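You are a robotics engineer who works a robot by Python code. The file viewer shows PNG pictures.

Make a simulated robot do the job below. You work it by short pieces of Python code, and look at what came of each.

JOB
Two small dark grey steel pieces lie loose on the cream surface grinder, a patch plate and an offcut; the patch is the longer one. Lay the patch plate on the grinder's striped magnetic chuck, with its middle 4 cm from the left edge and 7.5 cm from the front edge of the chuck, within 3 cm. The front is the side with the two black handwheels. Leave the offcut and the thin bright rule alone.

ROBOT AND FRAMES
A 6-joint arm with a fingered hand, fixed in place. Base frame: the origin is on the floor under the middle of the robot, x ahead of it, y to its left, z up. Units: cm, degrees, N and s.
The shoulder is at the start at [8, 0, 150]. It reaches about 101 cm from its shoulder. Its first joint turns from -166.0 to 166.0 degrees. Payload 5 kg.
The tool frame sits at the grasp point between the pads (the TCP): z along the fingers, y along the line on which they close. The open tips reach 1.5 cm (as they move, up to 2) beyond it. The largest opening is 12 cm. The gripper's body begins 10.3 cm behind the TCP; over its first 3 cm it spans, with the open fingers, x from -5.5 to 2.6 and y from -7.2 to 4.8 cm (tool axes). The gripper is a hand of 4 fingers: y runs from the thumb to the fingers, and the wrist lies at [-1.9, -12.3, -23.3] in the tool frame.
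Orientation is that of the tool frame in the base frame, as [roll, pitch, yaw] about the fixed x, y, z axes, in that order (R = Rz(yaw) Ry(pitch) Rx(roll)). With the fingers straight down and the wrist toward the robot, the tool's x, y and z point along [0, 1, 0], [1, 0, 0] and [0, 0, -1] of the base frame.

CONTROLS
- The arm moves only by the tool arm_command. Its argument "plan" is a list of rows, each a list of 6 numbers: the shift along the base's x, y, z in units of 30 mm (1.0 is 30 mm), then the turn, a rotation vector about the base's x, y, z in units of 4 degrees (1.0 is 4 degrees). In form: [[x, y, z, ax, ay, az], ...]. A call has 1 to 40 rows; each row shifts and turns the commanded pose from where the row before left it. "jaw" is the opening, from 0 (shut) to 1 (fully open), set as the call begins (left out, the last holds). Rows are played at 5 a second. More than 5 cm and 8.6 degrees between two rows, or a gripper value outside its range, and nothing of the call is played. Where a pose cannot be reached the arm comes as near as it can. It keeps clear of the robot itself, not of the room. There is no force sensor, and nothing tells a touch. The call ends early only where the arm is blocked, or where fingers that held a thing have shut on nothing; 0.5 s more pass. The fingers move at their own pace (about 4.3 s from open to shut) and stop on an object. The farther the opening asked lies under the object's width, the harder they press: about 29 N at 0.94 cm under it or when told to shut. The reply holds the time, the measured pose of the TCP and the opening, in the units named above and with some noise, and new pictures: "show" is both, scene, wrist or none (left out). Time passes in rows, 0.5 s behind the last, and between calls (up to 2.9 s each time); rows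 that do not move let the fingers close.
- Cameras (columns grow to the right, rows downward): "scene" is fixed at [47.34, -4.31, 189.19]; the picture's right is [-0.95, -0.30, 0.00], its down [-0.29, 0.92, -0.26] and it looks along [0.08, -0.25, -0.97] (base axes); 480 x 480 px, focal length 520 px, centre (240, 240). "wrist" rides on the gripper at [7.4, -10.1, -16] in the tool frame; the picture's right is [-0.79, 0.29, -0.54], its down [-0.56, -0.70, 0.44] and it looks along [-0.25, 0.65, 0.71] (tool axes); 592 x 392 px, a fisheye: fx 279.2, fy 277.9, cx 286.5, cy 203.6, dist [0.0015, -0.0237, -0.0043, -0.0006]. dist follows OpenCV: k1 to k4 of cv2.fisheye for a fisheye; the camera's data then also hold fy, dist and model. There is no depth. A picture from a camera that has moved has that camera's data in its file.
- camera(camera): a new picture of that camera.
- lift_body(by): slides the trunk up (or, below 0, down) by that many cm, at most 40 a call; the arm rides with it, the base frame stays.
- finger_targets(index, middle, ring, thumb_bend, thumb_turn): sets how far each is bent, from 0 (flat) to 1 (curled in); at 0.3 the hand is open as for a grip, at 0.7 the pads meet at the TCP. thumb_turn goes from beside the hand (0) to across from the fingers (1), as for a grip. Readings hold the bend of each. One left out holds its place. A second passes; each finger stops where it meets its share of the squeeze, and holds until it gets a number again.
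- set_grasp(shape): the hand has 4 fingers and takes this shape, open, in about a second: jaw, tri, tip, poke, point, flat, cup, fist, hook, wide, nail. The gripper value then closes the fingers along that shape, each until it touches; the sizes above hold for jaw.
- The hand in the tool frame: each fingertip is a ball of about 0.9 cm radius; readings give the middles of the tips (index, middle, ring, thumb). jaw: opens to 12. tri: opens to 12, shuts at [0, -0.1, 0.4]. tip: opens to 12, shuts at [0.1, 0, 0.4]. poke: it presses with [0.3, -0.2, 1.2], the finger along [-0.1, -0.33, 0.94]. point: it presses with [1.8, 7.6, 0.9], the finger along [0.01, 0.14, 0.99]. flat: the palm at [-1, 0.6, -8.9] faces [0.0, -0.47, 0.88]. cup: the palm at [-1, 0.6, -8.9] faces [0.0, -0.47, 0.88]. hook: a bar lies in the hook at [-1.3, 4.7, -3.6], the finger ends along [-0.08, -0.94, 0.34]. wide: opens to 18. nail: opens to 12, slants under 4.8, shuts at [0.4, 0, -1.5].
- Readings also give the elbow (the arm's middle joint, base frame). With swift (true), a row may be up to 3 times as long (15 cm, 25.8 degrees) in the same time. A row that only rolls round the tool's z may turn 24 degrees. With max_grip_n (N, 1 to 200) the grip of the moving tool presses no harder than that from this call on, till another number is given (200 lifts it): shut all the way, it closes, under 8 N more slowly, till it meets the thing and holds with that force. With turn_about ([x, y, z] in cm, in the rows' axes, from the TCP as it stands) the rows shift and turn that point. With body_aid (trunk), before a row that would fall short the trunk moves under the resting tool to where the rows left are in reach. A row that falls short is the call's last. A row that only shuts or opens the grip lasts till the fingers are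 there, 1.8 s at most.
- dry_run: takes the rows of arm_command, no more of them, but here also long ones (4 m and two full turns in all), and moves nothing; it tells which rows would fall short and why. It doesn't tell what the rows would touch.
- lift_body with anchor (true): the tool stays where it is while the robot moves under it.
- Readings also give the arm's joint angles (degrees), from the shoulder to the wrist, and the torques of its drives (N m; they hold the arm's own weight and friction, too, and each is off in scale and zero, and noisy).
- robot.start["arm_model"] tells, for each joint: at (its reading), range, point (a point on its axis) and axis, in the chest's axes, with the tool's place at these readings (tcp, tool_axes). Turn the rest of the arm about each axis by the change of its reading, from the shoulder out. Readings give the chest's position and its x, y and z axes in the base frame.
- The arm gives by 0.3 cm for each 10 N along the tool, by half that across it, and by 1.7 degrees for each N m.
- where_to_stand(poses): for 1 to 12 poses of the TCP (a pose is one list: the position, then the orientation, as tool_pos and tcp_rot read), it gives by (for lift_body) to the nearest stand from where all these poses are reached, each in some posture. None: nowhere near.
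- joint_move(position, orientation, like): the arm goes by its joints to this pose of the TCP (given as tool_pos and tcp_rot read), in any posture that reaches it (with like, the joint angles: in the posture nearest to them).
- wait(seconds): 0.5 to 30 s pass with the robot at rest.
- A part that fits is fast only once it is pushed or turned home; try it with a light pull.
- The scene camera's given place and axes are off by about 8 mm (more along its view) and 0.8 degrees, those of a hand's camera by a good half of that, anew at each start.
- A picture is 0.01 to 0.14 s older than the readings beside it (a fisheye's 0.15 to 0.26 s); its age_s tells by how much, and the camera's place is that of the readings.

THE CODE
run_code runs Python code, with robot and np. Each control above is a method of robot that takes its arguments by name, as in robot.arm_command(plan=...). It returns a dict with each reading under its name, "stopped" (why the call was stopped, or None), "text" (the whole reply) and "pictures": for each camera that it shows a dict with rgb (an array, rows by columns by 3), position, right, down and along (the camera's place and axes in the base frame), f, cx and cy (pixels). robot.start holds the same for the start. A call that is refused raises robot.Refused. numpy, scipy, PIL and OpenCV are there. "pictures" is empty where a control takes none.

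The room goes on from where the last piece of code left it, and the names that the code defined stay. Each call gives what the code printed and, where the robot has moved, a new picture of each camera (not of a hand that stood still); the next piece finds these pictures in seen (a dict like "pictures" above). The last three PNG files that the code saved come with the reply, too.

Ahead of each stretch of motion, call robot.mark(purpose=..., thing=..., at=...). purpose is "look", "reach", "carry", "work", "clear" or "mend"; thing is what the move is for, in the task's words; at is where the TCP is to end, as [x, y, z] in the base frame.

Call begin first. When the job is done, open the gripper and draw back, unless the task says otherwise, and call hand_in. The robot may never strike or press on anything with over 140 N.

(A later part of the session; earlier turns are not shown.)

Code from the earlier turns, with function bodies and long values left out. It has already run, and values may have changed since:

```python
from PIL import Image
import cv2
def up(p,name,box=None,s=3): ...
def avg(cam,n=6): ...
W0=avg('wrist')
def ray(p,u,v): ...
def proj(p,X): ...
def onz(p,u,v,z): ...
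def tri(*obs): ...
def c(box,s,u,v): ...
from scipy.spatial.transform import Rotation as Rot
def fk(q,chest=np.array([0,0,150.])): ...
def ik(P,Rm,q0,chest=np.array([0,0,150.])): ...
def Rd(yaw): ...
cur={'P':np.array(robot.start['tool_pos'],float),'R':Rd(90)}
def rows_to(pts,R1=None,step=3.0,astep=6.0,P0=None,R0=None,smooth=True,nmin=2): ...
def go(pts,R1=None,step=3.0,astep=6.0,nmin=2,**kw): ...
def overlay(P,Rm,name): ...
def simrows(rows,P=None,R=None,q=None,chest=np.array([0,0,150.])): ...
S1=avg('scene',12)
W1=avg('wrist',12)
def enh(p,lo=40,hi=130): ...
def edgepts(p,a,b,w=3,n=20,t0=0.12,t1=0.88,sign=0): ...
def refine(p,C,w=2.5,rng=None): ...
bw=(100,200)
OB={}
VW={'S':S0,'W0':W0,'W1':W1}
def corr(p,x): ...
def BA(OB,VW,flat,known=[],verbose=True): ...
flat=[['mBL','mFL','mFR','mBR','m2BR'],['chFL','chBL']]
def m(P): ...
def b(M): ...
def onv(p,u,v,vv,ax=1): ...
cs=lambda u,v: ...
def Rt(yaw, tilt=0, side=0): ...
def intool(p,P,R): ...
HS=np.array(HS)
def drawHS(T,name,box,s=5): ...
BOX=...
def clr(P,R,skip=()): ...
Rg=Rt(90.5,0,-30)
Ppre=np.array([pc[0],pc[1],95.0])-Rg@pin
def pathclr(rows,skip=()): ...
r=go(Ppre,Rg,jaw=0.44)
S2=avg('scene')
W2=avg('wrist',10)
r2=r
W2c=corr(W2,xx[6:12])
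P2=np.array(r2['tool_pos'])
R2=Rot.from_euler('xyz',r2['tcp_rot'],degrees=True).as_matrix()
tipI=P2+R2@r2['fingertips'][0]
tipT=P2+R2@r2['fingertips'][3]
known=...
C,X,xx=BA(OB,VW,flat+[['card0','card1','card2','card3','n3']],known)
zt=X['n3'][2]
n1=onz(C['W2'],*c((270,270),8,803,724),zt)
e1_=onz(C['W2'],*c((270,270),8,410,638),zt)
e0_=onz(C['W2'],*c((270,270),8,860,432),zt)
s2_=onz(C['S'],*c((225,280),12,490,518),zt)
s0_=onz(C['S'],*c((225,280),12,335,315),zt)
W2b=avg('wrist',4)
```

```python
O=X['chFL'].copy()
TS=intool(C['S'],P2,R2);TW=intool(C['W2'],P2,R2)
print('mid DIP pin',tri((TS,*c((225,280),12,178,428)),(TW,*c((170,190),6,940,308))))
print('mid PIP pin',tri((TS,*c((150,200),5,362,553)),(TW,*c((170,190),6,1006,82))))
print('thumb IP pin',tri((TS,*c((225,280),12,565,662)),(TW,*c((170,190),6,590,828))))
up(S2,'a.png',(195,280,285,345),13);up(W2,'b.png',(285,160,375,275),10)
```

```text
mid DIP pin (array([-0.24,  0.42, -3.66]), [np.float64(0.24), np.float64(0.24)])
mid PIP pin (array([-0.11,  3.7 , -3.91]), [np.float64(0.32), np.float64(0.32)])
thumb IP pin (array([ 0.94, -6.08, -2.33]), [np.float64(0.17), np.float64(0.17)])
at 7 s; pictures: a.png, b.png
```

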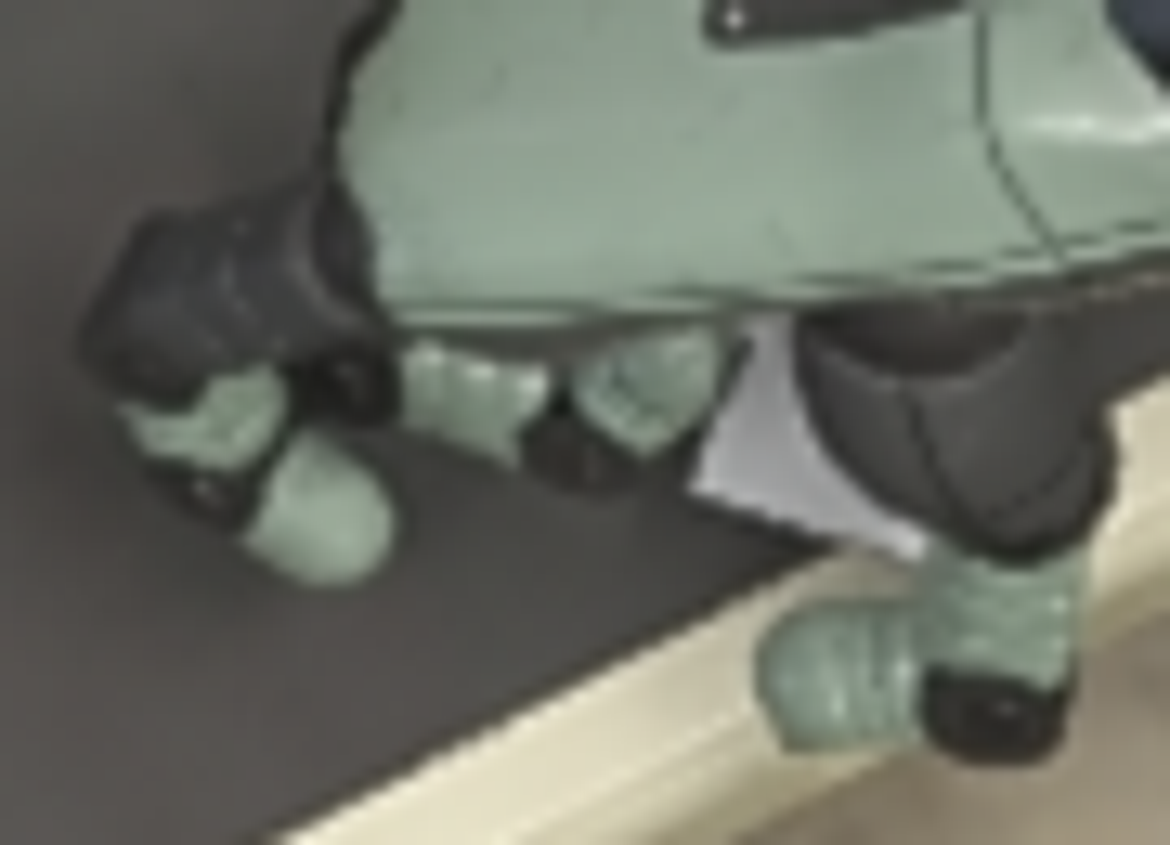

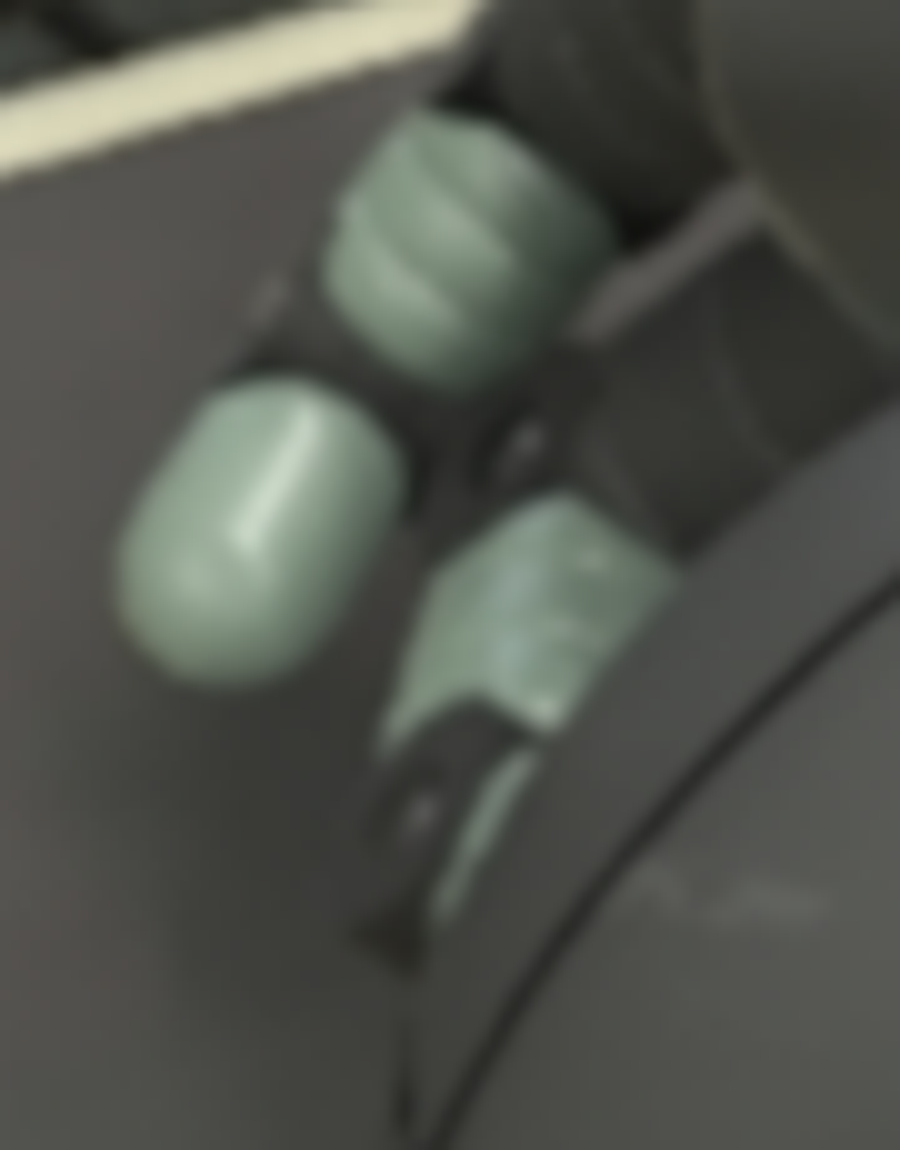

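```python
HS=HS[:-9].tolist()
HS+=[[0.7,4.6,-7.5,1.2],[0.5,5.9,-5.3,1.1],[0.3,5.3,-2.5,0.95]]
HS+=[[-1.2,3.6,-6.5,1.2],[-1.1,3.7,-3.9,1.05],[-1.15,0.4,-3.6,0.95],[-3.5,3.4,-7,1.2],[-3.4,3.3,-4.6,1.05],[-3.3,0.2,-4.5,0.95]]
HS+=[[0.5,-5.5,-9,2.2],[0.3,-5.5,-6,1.5],[0.2,-5.8,-2.5,1.1]]
HS=np.array(HS)
for k in['hood','hood2','guardTL','caut','mFL']:print(k,m(X[k]))
print('guard BL',onv(C['S'],*cs(362,605),3.0),'BR',onv(C['S'],*cs(1058,285),3.0))
sk=('chuck',)
for nm,pn,sides in[('nail',np.array([.27,0,-1.4]),[-22,-25,-30]),('tip',np.array([.1,0,.4]),[-30,-35,-40,-45])]:
  for tu,tv in[(4,7.5),(4,6.7)]:
    for side in sides:
        print(nm,tv,side,' '.join('%d:%.1f%s'%(y,*(lambda t:(t[0],t[1][0]))(clr(b([tu,tv,1.0])-Rt(y,1.5,side)@pn,Rt(y,1.5,side),sk))) for y in[-25,-20,-15,-10,-5,0,5,10]),'floor',clr(b([tu,tv,1.0])-Rt(0,1.5,side)@pn,Rt(0,1.5,side),('hood','guard','wheel','back')))
```

```text
hood [ 1.87  4.43 10.9 ]
hood2 [-2.17  4.22 11.02]
guardTL [ 8.7   3.08 28.  ]
caut [15.13  2.87 24.51]
mFL [ -8.06 -27.94 -16.95]
guard BL [ 8.71  3.   12.88] BR [33.17  3.   12.37]
nail 7.5 -22 -25:-3.0h -20:-2.1h -15:-1.2h -10:-0.3h -5:0.3h 0:0.6h 5:0.7g 10:0.4g floor (np.float64(0.8), 'chuck')
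nail 7.5 -25 -25:-2.2h -20:-1.3h -15:-0.4h -10:0.4h -5:0.8h 0:1.0g 5:0.6g 10:0.4g floor (np.float64(0.7), 'chuck')
nail 7.5 -30 -25:-0.8h -20:0.1h -15:0.9h -10:1.3g -5:1.2g 0:1.0g 5:0.7g 10:0.4g floor (np.float64(0.7), 'chuck')
nail 6.7 -22 -25:-2.2h -20:-1.3h -15:-0.4h -10:0.5h -5:0.8h 0:0.9g 5:0.8g 10:0.5g floor (np.float64(0.8), 'chuck')
nail 6.7 -25 -25:-1.4h -20:-0.5h -15:0.4h -10:1.0h -5:1.2g 0:1.0g 5:0.9g 10:0.6g floor (np.float64(0.7), 'chuck')
nail 6.7 -30 -25:-0.0h -20:0.9h -15:1.5g -10:1.3g -5:1.2g 0:1.0g 5:0.8g 10:0.5g floor (np.float64(0.7), 'chuck')
tip 7.5 -30 -25:-0.1h -20:0.1g -15:-0.1g -10:-0.2g -5:-0.4g 0:-0.6g 5:-0.8g 10:-1.1g floor (np.float64(2.3), 'chuck')
tip 7.5 -35 -25:0.5g -20:0.4g -15:0.1g -10:-0.1g -5:-0.2g 0:-0.5g 5:-0.7g 10:-0.7g floor (np.float64(2.1), 'chuck')
tip 7.5 -40 -25:1.1g -20:0.9g -15:0.7g -10:0.5g -5:0.4g 0:0.2g 5:-0.0g 10:-0.3w floor (np.float64(1.6), 'chuck')
tip 7.5 -45 -25:1.9g -20:1.7g -15:1.5g -10:1.3g -5:1.2g 0:0.8w 5:0.3w 10:-0.1w floor (np.float64(1.1), 'chuck')
tip 6.7 -30 -25:0.3g -20:0.1g -15:-0.1g -10:-0.2g -5:-0.4g 0:-0.6g 5:-0.8g 10:-1.1g floor (np.float64(2.3), 'chuck')
tip 6.7 -35 -25:0.7g -20:0.5g -15:0.3g -10:0.1g -5:-0.1g 0:-0.2g 5:-0.4g 10:-0.6g floor (np.float64(2.1), 'chuck')
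tip 6.7 -40 -25:1.4g -20:1.2g -15:1.0g -10:0.9g -5:0.7g 0:0.5g 5:0.4g 10:-0.1w floor (np.float64(1.6), 'chuck')
tip 6.7 -45 -25:2.2g -20:2.0g -15:1.8g -10:1.6g -5:1.5g 0:1.3w 5:0.6w 10:0.2w floor (np.float64(1.1), 'chuck')
at 7 s; pictures: none, as the robot has not moved
```

```python
pin=np.array([.27,-0.06,-1.4]);Rg=Rt(90.2,1.5,-28);pc=np.array([47.96,-16.86]);zm=88.83
Pg=np.r_[pc,zm+0.95]-Rg@pin;print(Pg,clr(Pg,Rg,('mat',)))
robot.mark(purpose="reach",thing="patch plate",at=Pg.round(1).tolist())
r=go([Pg+[0.2,0.4,3.6],Pg+[0,0,2.0]],Rg,step=2.0)
S3=avg('scene');W3=avg('wrist',8);r3=r
def show(W,name,box=(230,170,400,370),s=6,pts=[]):
    Wc=corr(W,xx[6:12]);im=np.array(Image.fromarray(enh(W,20,200)).crop(box).resize(((box[2]-box[0])*s,(box[3]-box[1])*s),Image.BICUBIC))
    for p_ in pts:
        u=(proj(Wc,p_)+.5-box[:2])*s;cv2.circle(im,(int(u[0]),int(u[1])),4,(255,0,0),-1)
    Image.fromarray(im).save(name)
cor=[np.r_[pc+[sx*2.04,sy*3.05],z] for sx in(-1,1) for sy in(-1,1) for z in(zm,zt)]
show(W3,'a.png',pts=cor);up(S3,'b.png',(215,250,315,340),10)
```

```text
[ 48.06 -16.44  88.42] (np.float64(1.1), 'box')
time_s: 8.5
tool_pos: [48.19, -16.35, 90.41]
tcp_rot: [178.5, -28.2, 90.2]
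gripper_width: 5.23
shape: nail
bend: [0.59, 0.93, 0.95, 0.41, 1.0]
fingertips: [[0.17, 3.59, -1.01], [-1.15, -0.37, -5.52], [-3.25, -0.86, -6.58], [0.16, -3.66, -1.22]]
joint angles: [46.7, 2.4, 0.0, 94.5, 45.1, -85.9, -35.8]
joint torques: [-0.05, 13.24, -0.25, 10.44, 1.38, 0.3, -0.1]
elbow: [11.95, -4.17, 109.66]
joints allow a turn about the tool's z of: [110.0, -70.0]
trunk travel left (down, up): [-77.9, 6.1]
chest position: [-0.06, -0.07, 149.92]
chest axes: [[1.0, 0.0, 0.0], [0.0, 1.0, 0.0001], [0.0, -0.0001, 1.0]]
at 8 s; pictures: scene, wrist, a.png, b.png
```

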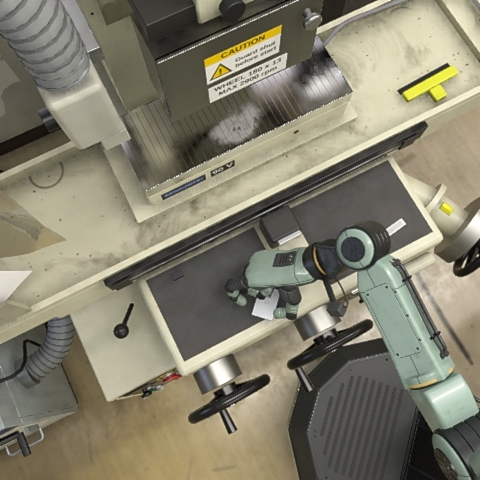

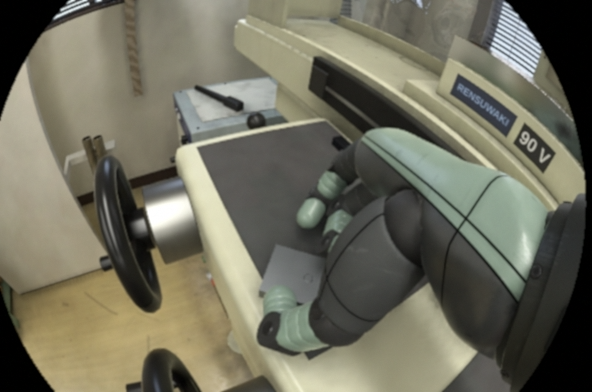

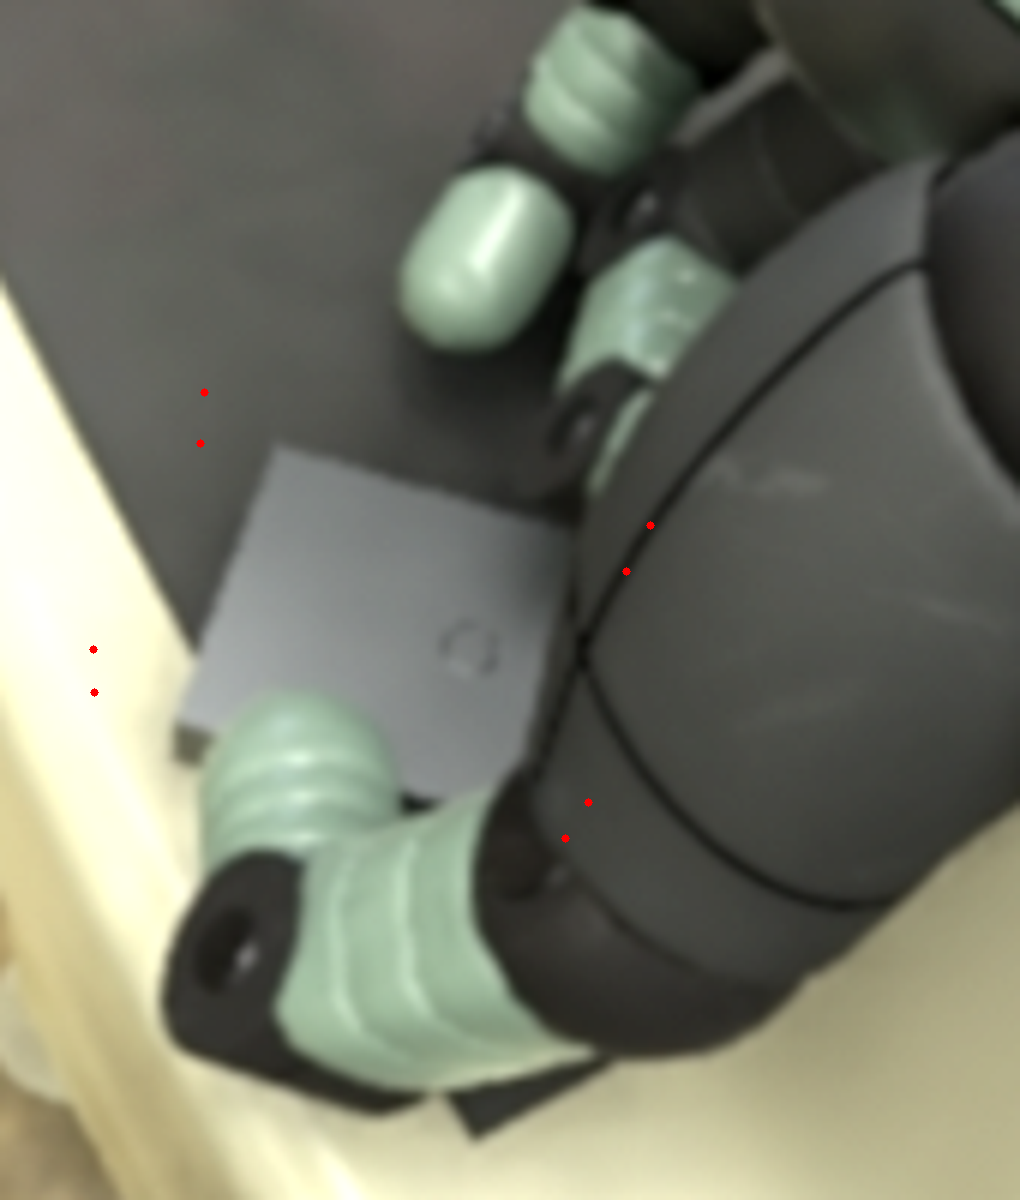

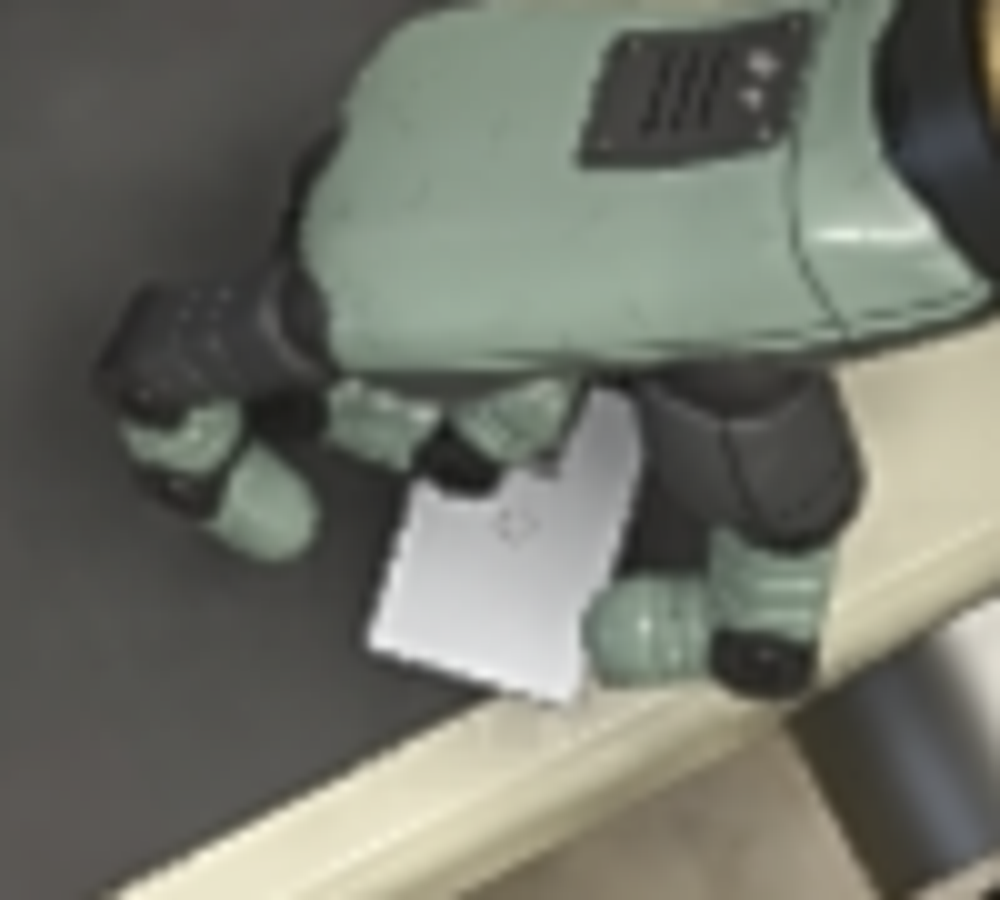

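```python
bx=(230,170)
def meas(W,S):
    Wc=corr(W,xx[6:12])
    print('c3',tri((Wc,*c(bx,6,276,441)),(C['S'],*c((215,250),10,366,648))),'c2',tri((Wc,*c(bx,6,175,722)),(C['S'],*c((215,250),10,571,708))),'ctr',tri((Wc,*c(bx,6,469,650)),(C['S'],*c((215,250),10,514,523))))
    for u in[(276,441),(175,722),(469,650),(555,524),(440,800)]:print(onz(Wc,*c(bx,6,*u),zt))
    print('bottom',onz(Wc,*c(bx,6,175,756),zm),'mFR',onz(Wc,*c(bx,6,473,1141),zm),X['mFR'])
meas(W3,S3)
r=robot.wait(seconds=1.0);print(r['tool_pos'],r['time_s'])
S4=avg('scene');W4=avg('wrist',8)
show(W4,'a.png',pts=cor);up(S4,'b.png',(215,250,315,340),10)
```

```text
c3 (array([ 49.34, -14.81,  90.31]), [np.float64(0.17), np.float64(0.17)]) c2 (array([ 45.25, -14.9 ,  90.1 ]), [np.float64(0.16), np.float64(0.16)]) ctr (array([ 47.28, -17.93,  90.32]), [np.float64(0.12), np.float64(0.12)])
[ 49.6  -14.93  90.04]
[ 45.36 -15.03  90.04]
[ 47.46 -18.06  90.04]
[ 49.61 -18.69  90.04]
[ 45.42 -18.22  90.04]
bottom [ 45.45 -15.04  88.83] mFR [ 41.85 -19.76  88.83] [ 41.81 -19.55  88.84]
[48.2, -16.35, 90.42] 9.5
at 9 s; pictures: scene, wrist, a.png, b.png
```

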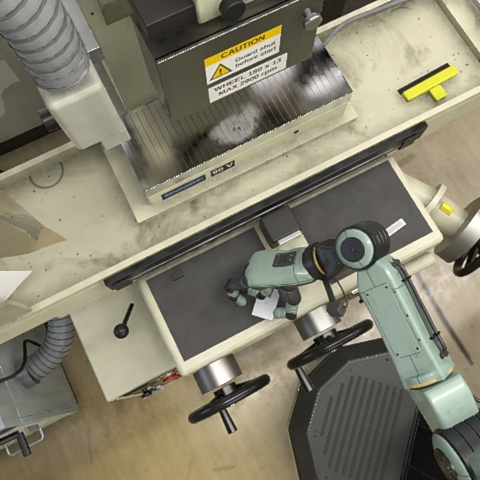

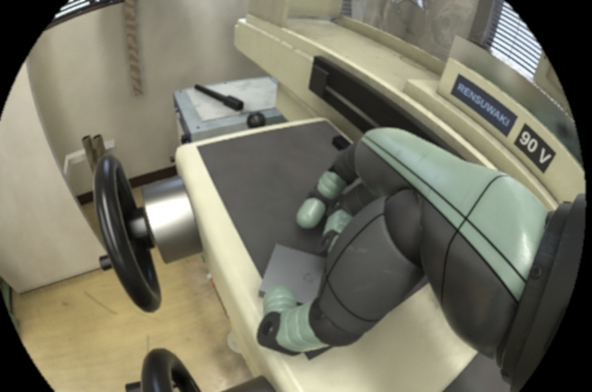

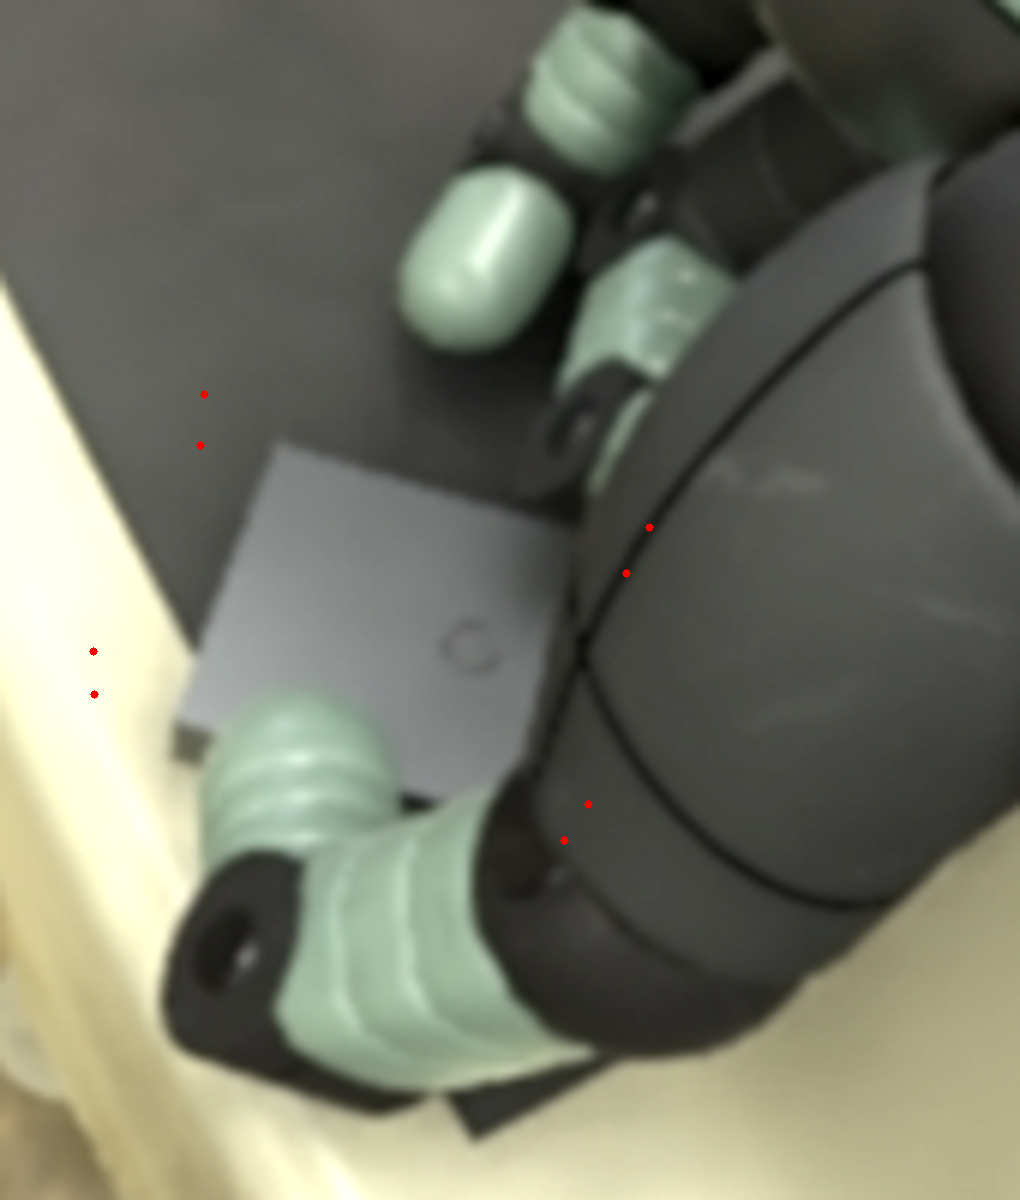

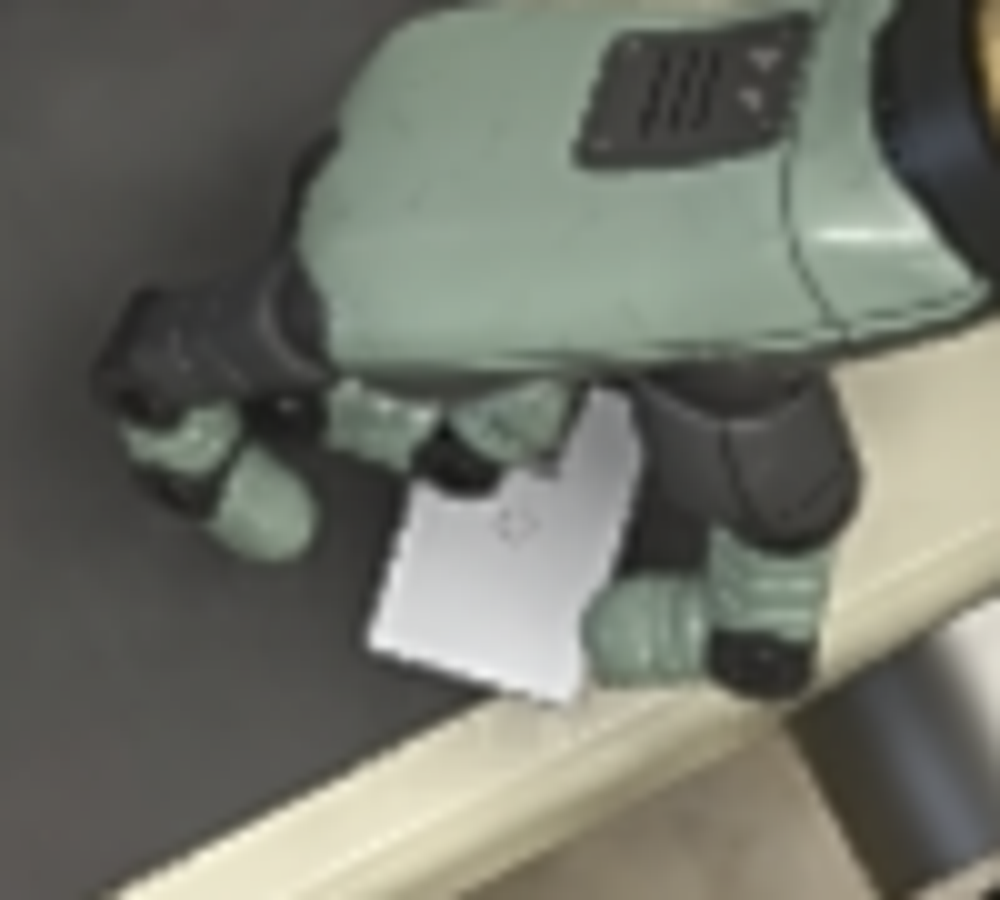

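```python
t=tri((C['S'],*c((150,200),5,757,165)),(C['W1'],*c(bw,5,1131,750)));print(t,m(t[0]))
t=tri((C['S'],*c((130,210),6,858,195)),(C['W0'],*c((30,220),6,652,960)));print(t,m(t[0]))
t=tri((C['S'],*c((130,210),6,787,55)),(C['W0'],*c((30,220),6,815,915)));print(t,m(t[0]))
for h in(-13,-11):print([onv(C['S'],*c((150,200),5,*u),h,2) for u in[(615,212),(752,140),(690,28),(553,95)]])
pc=np.array([47.38,-18.0]);Pg=np.r_[pc,89.85]-Rg@pin;print(Pg,clr(Pg,Rg,('mat',)),clr(Pg,Rg,('mat','box')))
```

```text
(array([ 44.7 , -31.74,  95.45]), [np.float64(0.01), np.float64(0.01)]) [ 22.71 -17.29 -10.32]
(array([ 49.36, -28.78,  93.8 ]), [np.float64(0.01), np.float64(0.01)]) [ 17.32 -16.09 -11.97]
(array([ 53.08, -32.93,  92.37]), [np.float64(0.11), np.float64(0.11)]) [ 17.62 -10.52 -13.4 ]
[array([ 17.48, -15.87, -13.  ]), array([ 23.62, -15.8 , -13.  ]), array([ 23.69, -10.62, -13.  ]), array([ 17.58, -10.55, -13.  ])]
[array([ 17.15, -16.26, -11.  ]), array([ 23.17, -16.19, -11.  ]), array([ 23.24, -11.13, -11.  ]), array([ 17.25, -11.05, -11.  ])]
[ 47.48 -17.58  88.49] (np.float64(0.2), 'box') (np.float64(5.3), 'table')
at 9 s; pictures: none, as the robot has not moved
```

```python
def boxlines(Cm,rgb,crop,s,lo,hi,col=(255,0,0)):
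    im=np.array(Image.fromarray(rgb).crop(crop).resize(((crop[2]-crop[0])*s,(crop[3]-crop[1])*s),Image.BICUBIC))
    import itertools
    V=list(itertools.product(*zip(lo,hi)))
    for a in V:
        for d in V:
            if sum(np.array(a)!=np.array(d))==1:
                u=((proj(Cm,b([a,d]))+.5-crop[:2])*s).astype(int);cv2.line(im,tuple(map(int,u[0])),tuple(map(int,u[1])),col,1)
    return Image.fromarray(im)
lo,hi=[17.3,-16.1,-17],[23.4,-10.8,-12]
M=Image.new('RGB',(1400,1400))
for i,(v,rgb,cr) in enumerate([('S',S1['rgb'],(245,190,315,260)),('W0',W0['rgb'],(120,340,190,410)),('W1',W1['rgb'],(265,300,335,370)),('W2',W2['rgb'],(445,325,515,395))]):
    M.paste(boxlines(C[v],rgb,cr,10,lo,hi),(700*(i%2),700*(i//2)))
M.save('a.png')
Q=m(Pg+HS[:,:3]@Rg.T)
for top in(-10,-11,-12):
    d=np.maximum(np.array([17.2,-17.3,-17])-Q,Q-np.array([23.5,-10,top]));dd=np.linalg.norm(np.maximum(d,0),axis=1)-HS[:,3];i=dd.argmin();print(top,dd[i],HS[i],Q[i])
```

```text
-10 0.11809553795983407 [ -3.9    0.86 -11.31   1.7 ] [ 16.51 -18.73  -9.11]
-11 0.6359668670077754 [ -3.9    2.03 -10.66   1.7 ] [ 15.46 -18.1   -9.66]
-12 0.9974451522871577 [-3.9   1.03 -9.37  1.7 ] [ 15.71 -19.22 -10.82]
at 9 s; pictures: a.png
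```

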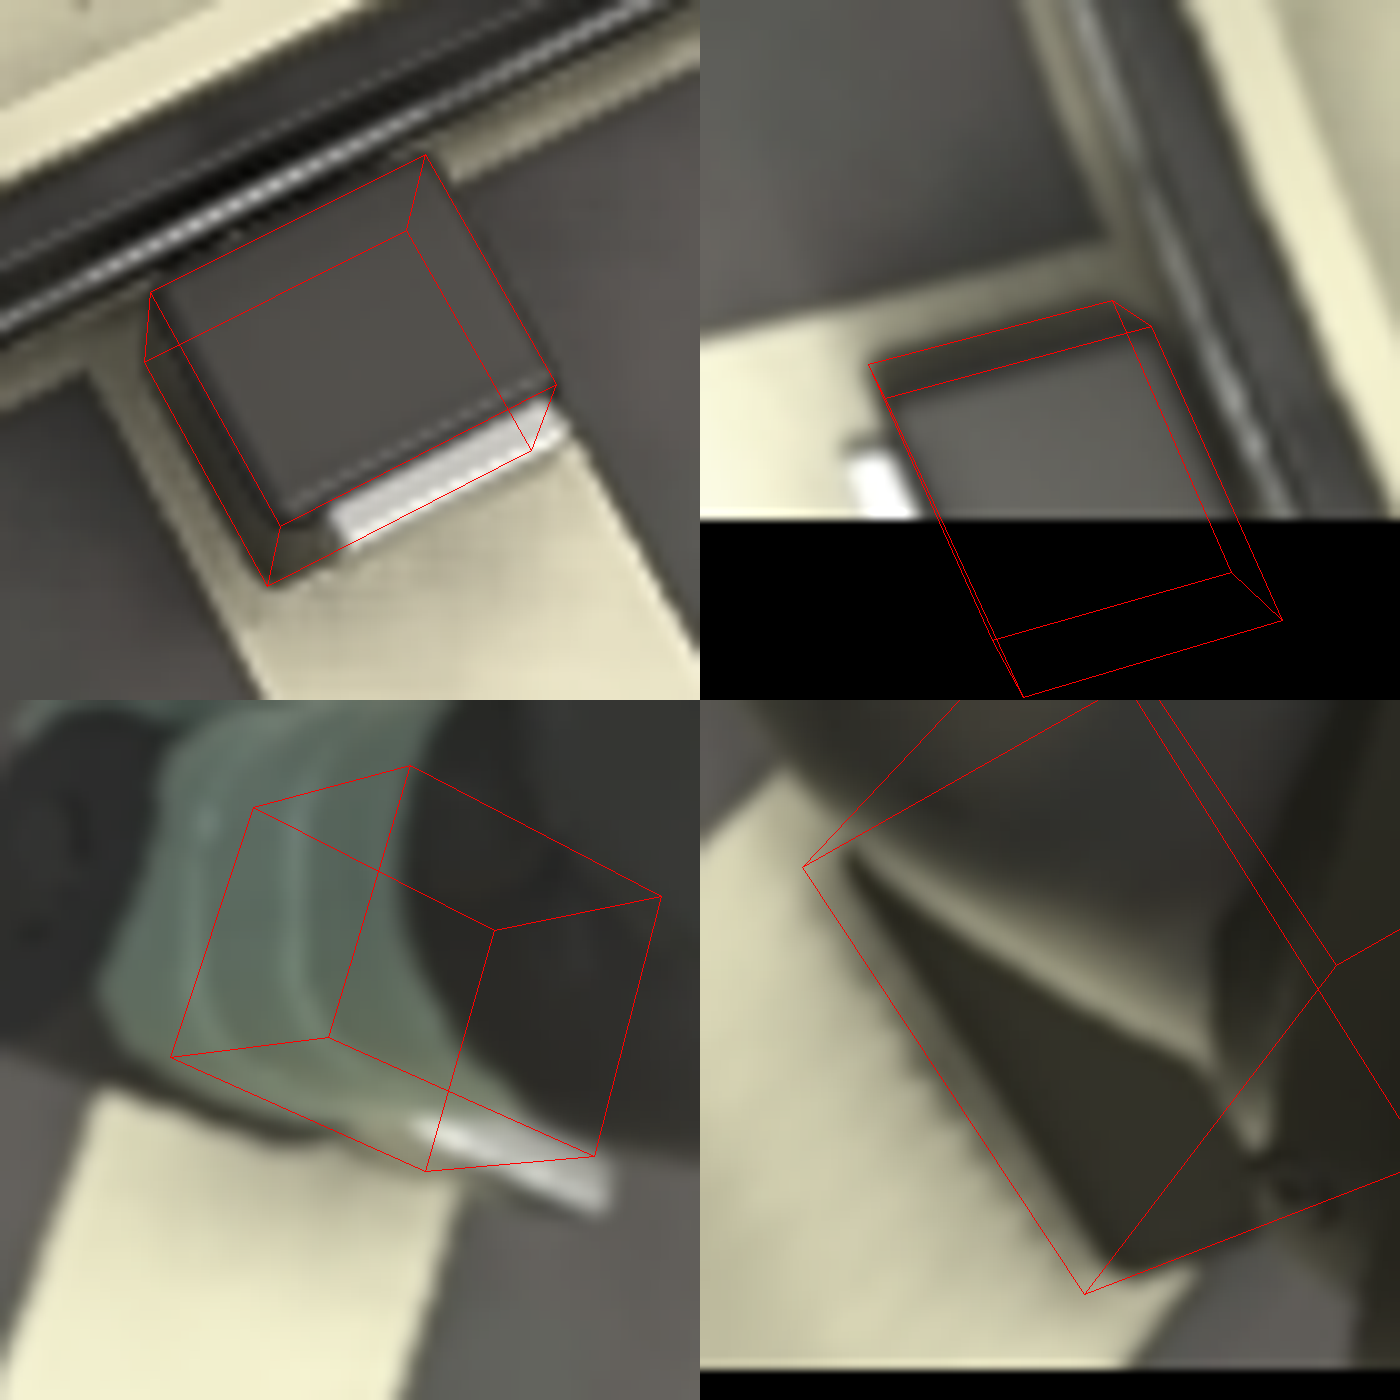

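```python
BOX['box']=([17.3,-16.2,-17],[23.5,-10,-11.4]);BOX['bar']=([18.6,-17.3,-14],[23.8,-16,-11.4])
off=np.array([-0.12,-0.09,0])
robot.mark(purpose="reach",thing="patch plate",at=Pg.round(1).tolist())
r=go([Pg+off+[0,0,1.6],Pg+off+[0,0,0.3]],Rg,step=0.9)
W5=avg('wrist',6);S5=avg('scene',4)
cor=[np.r_[pc+[sx*2.04,sy*3.05],90.1] for sx in(-1,1) for sy in(-1,1)]
show(W5,'a.png',pts=cor);up(S5,'b.png',(215,250,315,340),10)
```

```text
time_s: 10.9
tool_pos: [47.48, -17.77, 89.24]
tcp_rot: [178.7, -28.0, 90.2]
gripper_width: 5.19
shape: nail
bend: [0.59, 0.93, 0.95, 0.42, 1.0]
fingertips: [[0.17, 3.59, -1.01], [-1.15, -0.37, -5.52], [-3.25, -0.86, -6.58], [0.31, -3.6, -1.32]]
joint angles: [48.8, 3.3, 0.0, 91.5, 45.4, -85.9, -38.8]
joint torques: [0.42, 9.21, -0.26, 7.22, -0.34, 0.53, -0.45]
elbow: [12.43, -4.79, 109.79]
joints allow a turn about the tool's z of: [120.0, -80.0]
trunk travel left (down, up): [-77.9, 6.1]
chest position: [-0.02, 0.1, 150.1]
chest axes: [[1.0, 0.0, 0.0008], [0.0, 1.0, -0.0003], [-0.0008, 0.0003, 1.0]]
at 11 s; pictures: scene, wrist, a.png, b.png
```

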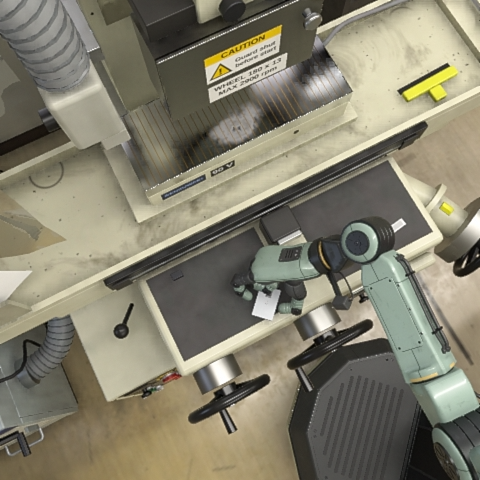

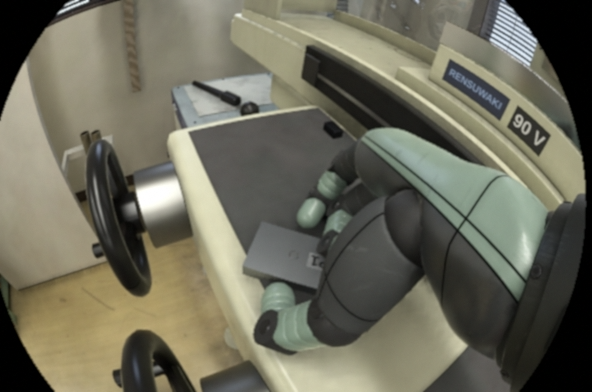

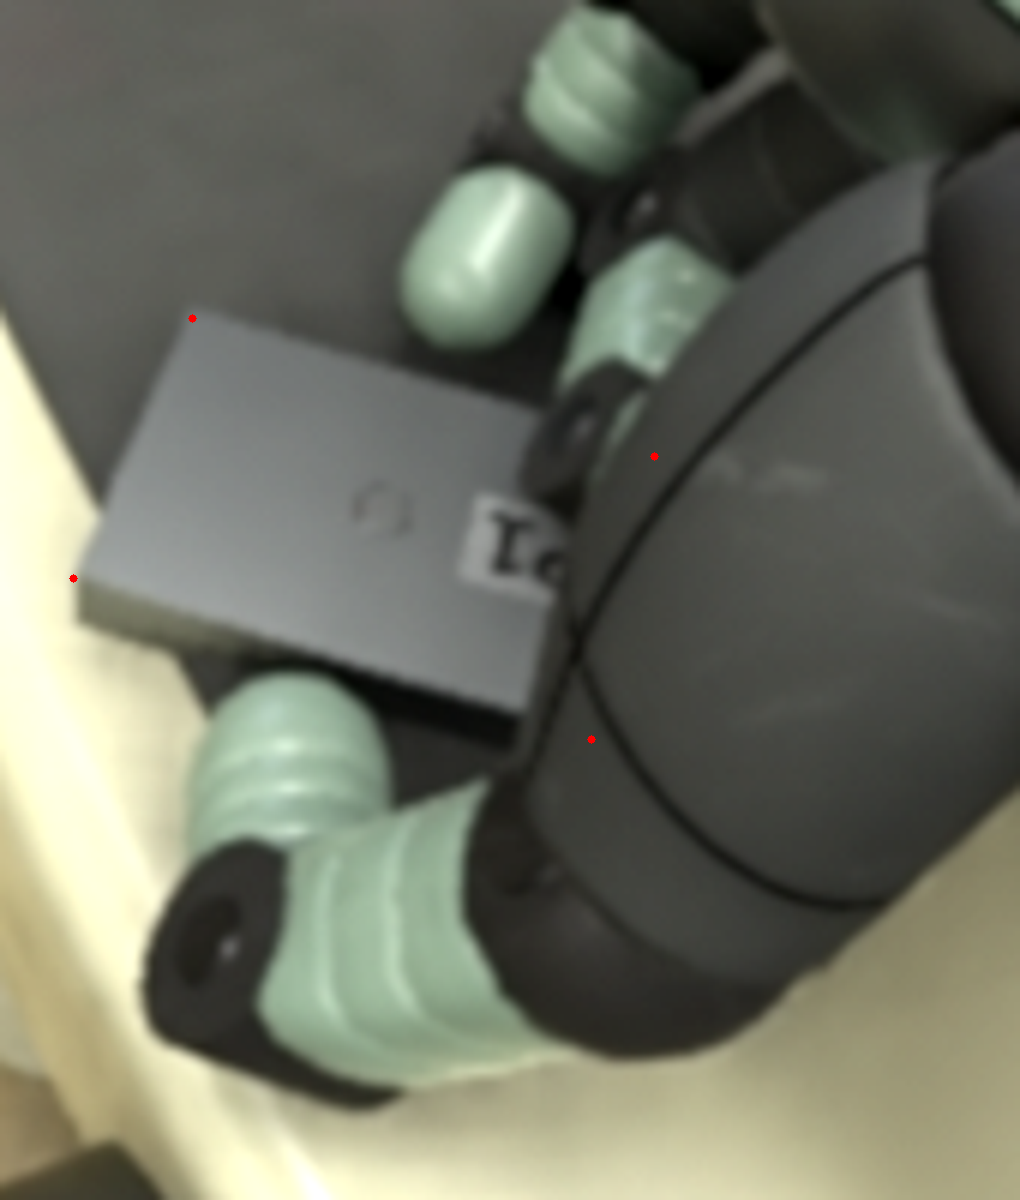

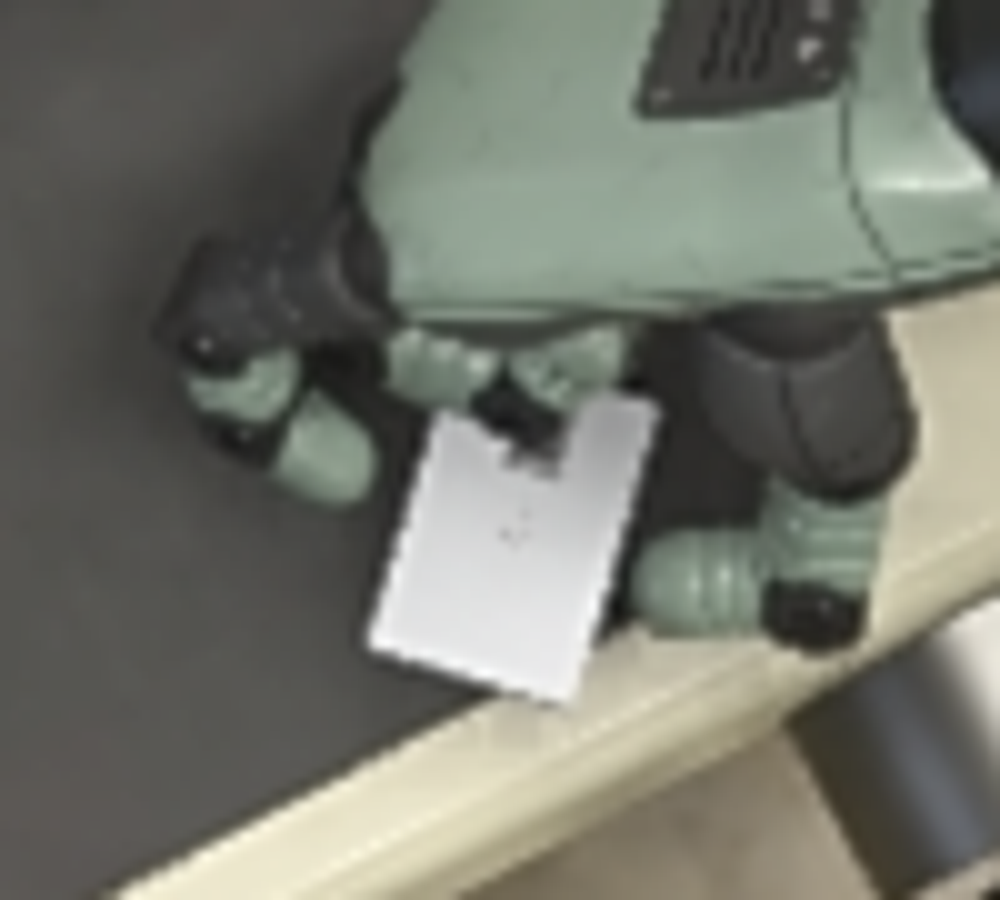

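```python
Wc=corr(W5,xx[6:12]);tp=onz(Wc,*c(bx,6,450,693),90.5);print(tp,[onz(Wc,*c(bx,6,445,735),z) for z in(89.3,89.5)])
robot.mark(purpose="reach",thing="patch plate",at=cur['P'].round(1).tolist())
r=robot.arm_command(plan=[[0]*6]*3,jaw=0.0,max_grip_n=18);print(r['text']);r6=r
W6=avg('wrist',6);S6=avg('scene',4)
show(W6,'a.png',pts=cor);up(S6,'b.png',(215,250,315,340),10)
```

```text
[ 45.2  -19.36  90.5 ] [array([ 45.28, -19.49,  89.3 ]), array([ 45.18, -19.48,  89.5 ])]
time_s: 13.0
tool_pos: [47.37, -17.69, 88.91]
tcp_rot: [178.7, -28.0, 90.2]
gripper_width: 3.29
shape: nail
bend: [0.71, 0.99, 1.0, 0.48, 1.0]
fingertips: [[0.31, 2.56, -1.49], [-1.17, -0.39, -6.67], [-3.26, -0.76, -7.62], [0.27, -2.75, -1.58]]
joint angles: [48.8, 3.2, 0.0, 91.2, 45.4, -85.6, -39.1]
joint torques: [0.23, 12.28, -0.14, 9.71, 1.32, 0.43, -0.17]
elbow: [11.78, -4.51, 109.51]
joints allow a turn about the tool's z of: [120.0, -80.0]
trunk travel left (down, up): [-77.9, 6.1]
chest position: [0.07, -0.12, 149.97]
chest axes: [[1.0, -0.0001, 0.0004], [0.0001, 1.0, 0.0001], [-0.0004, -0.0001, 1.0]]
at 13 s; pictures: scene, wrist, a.png, b.png
```

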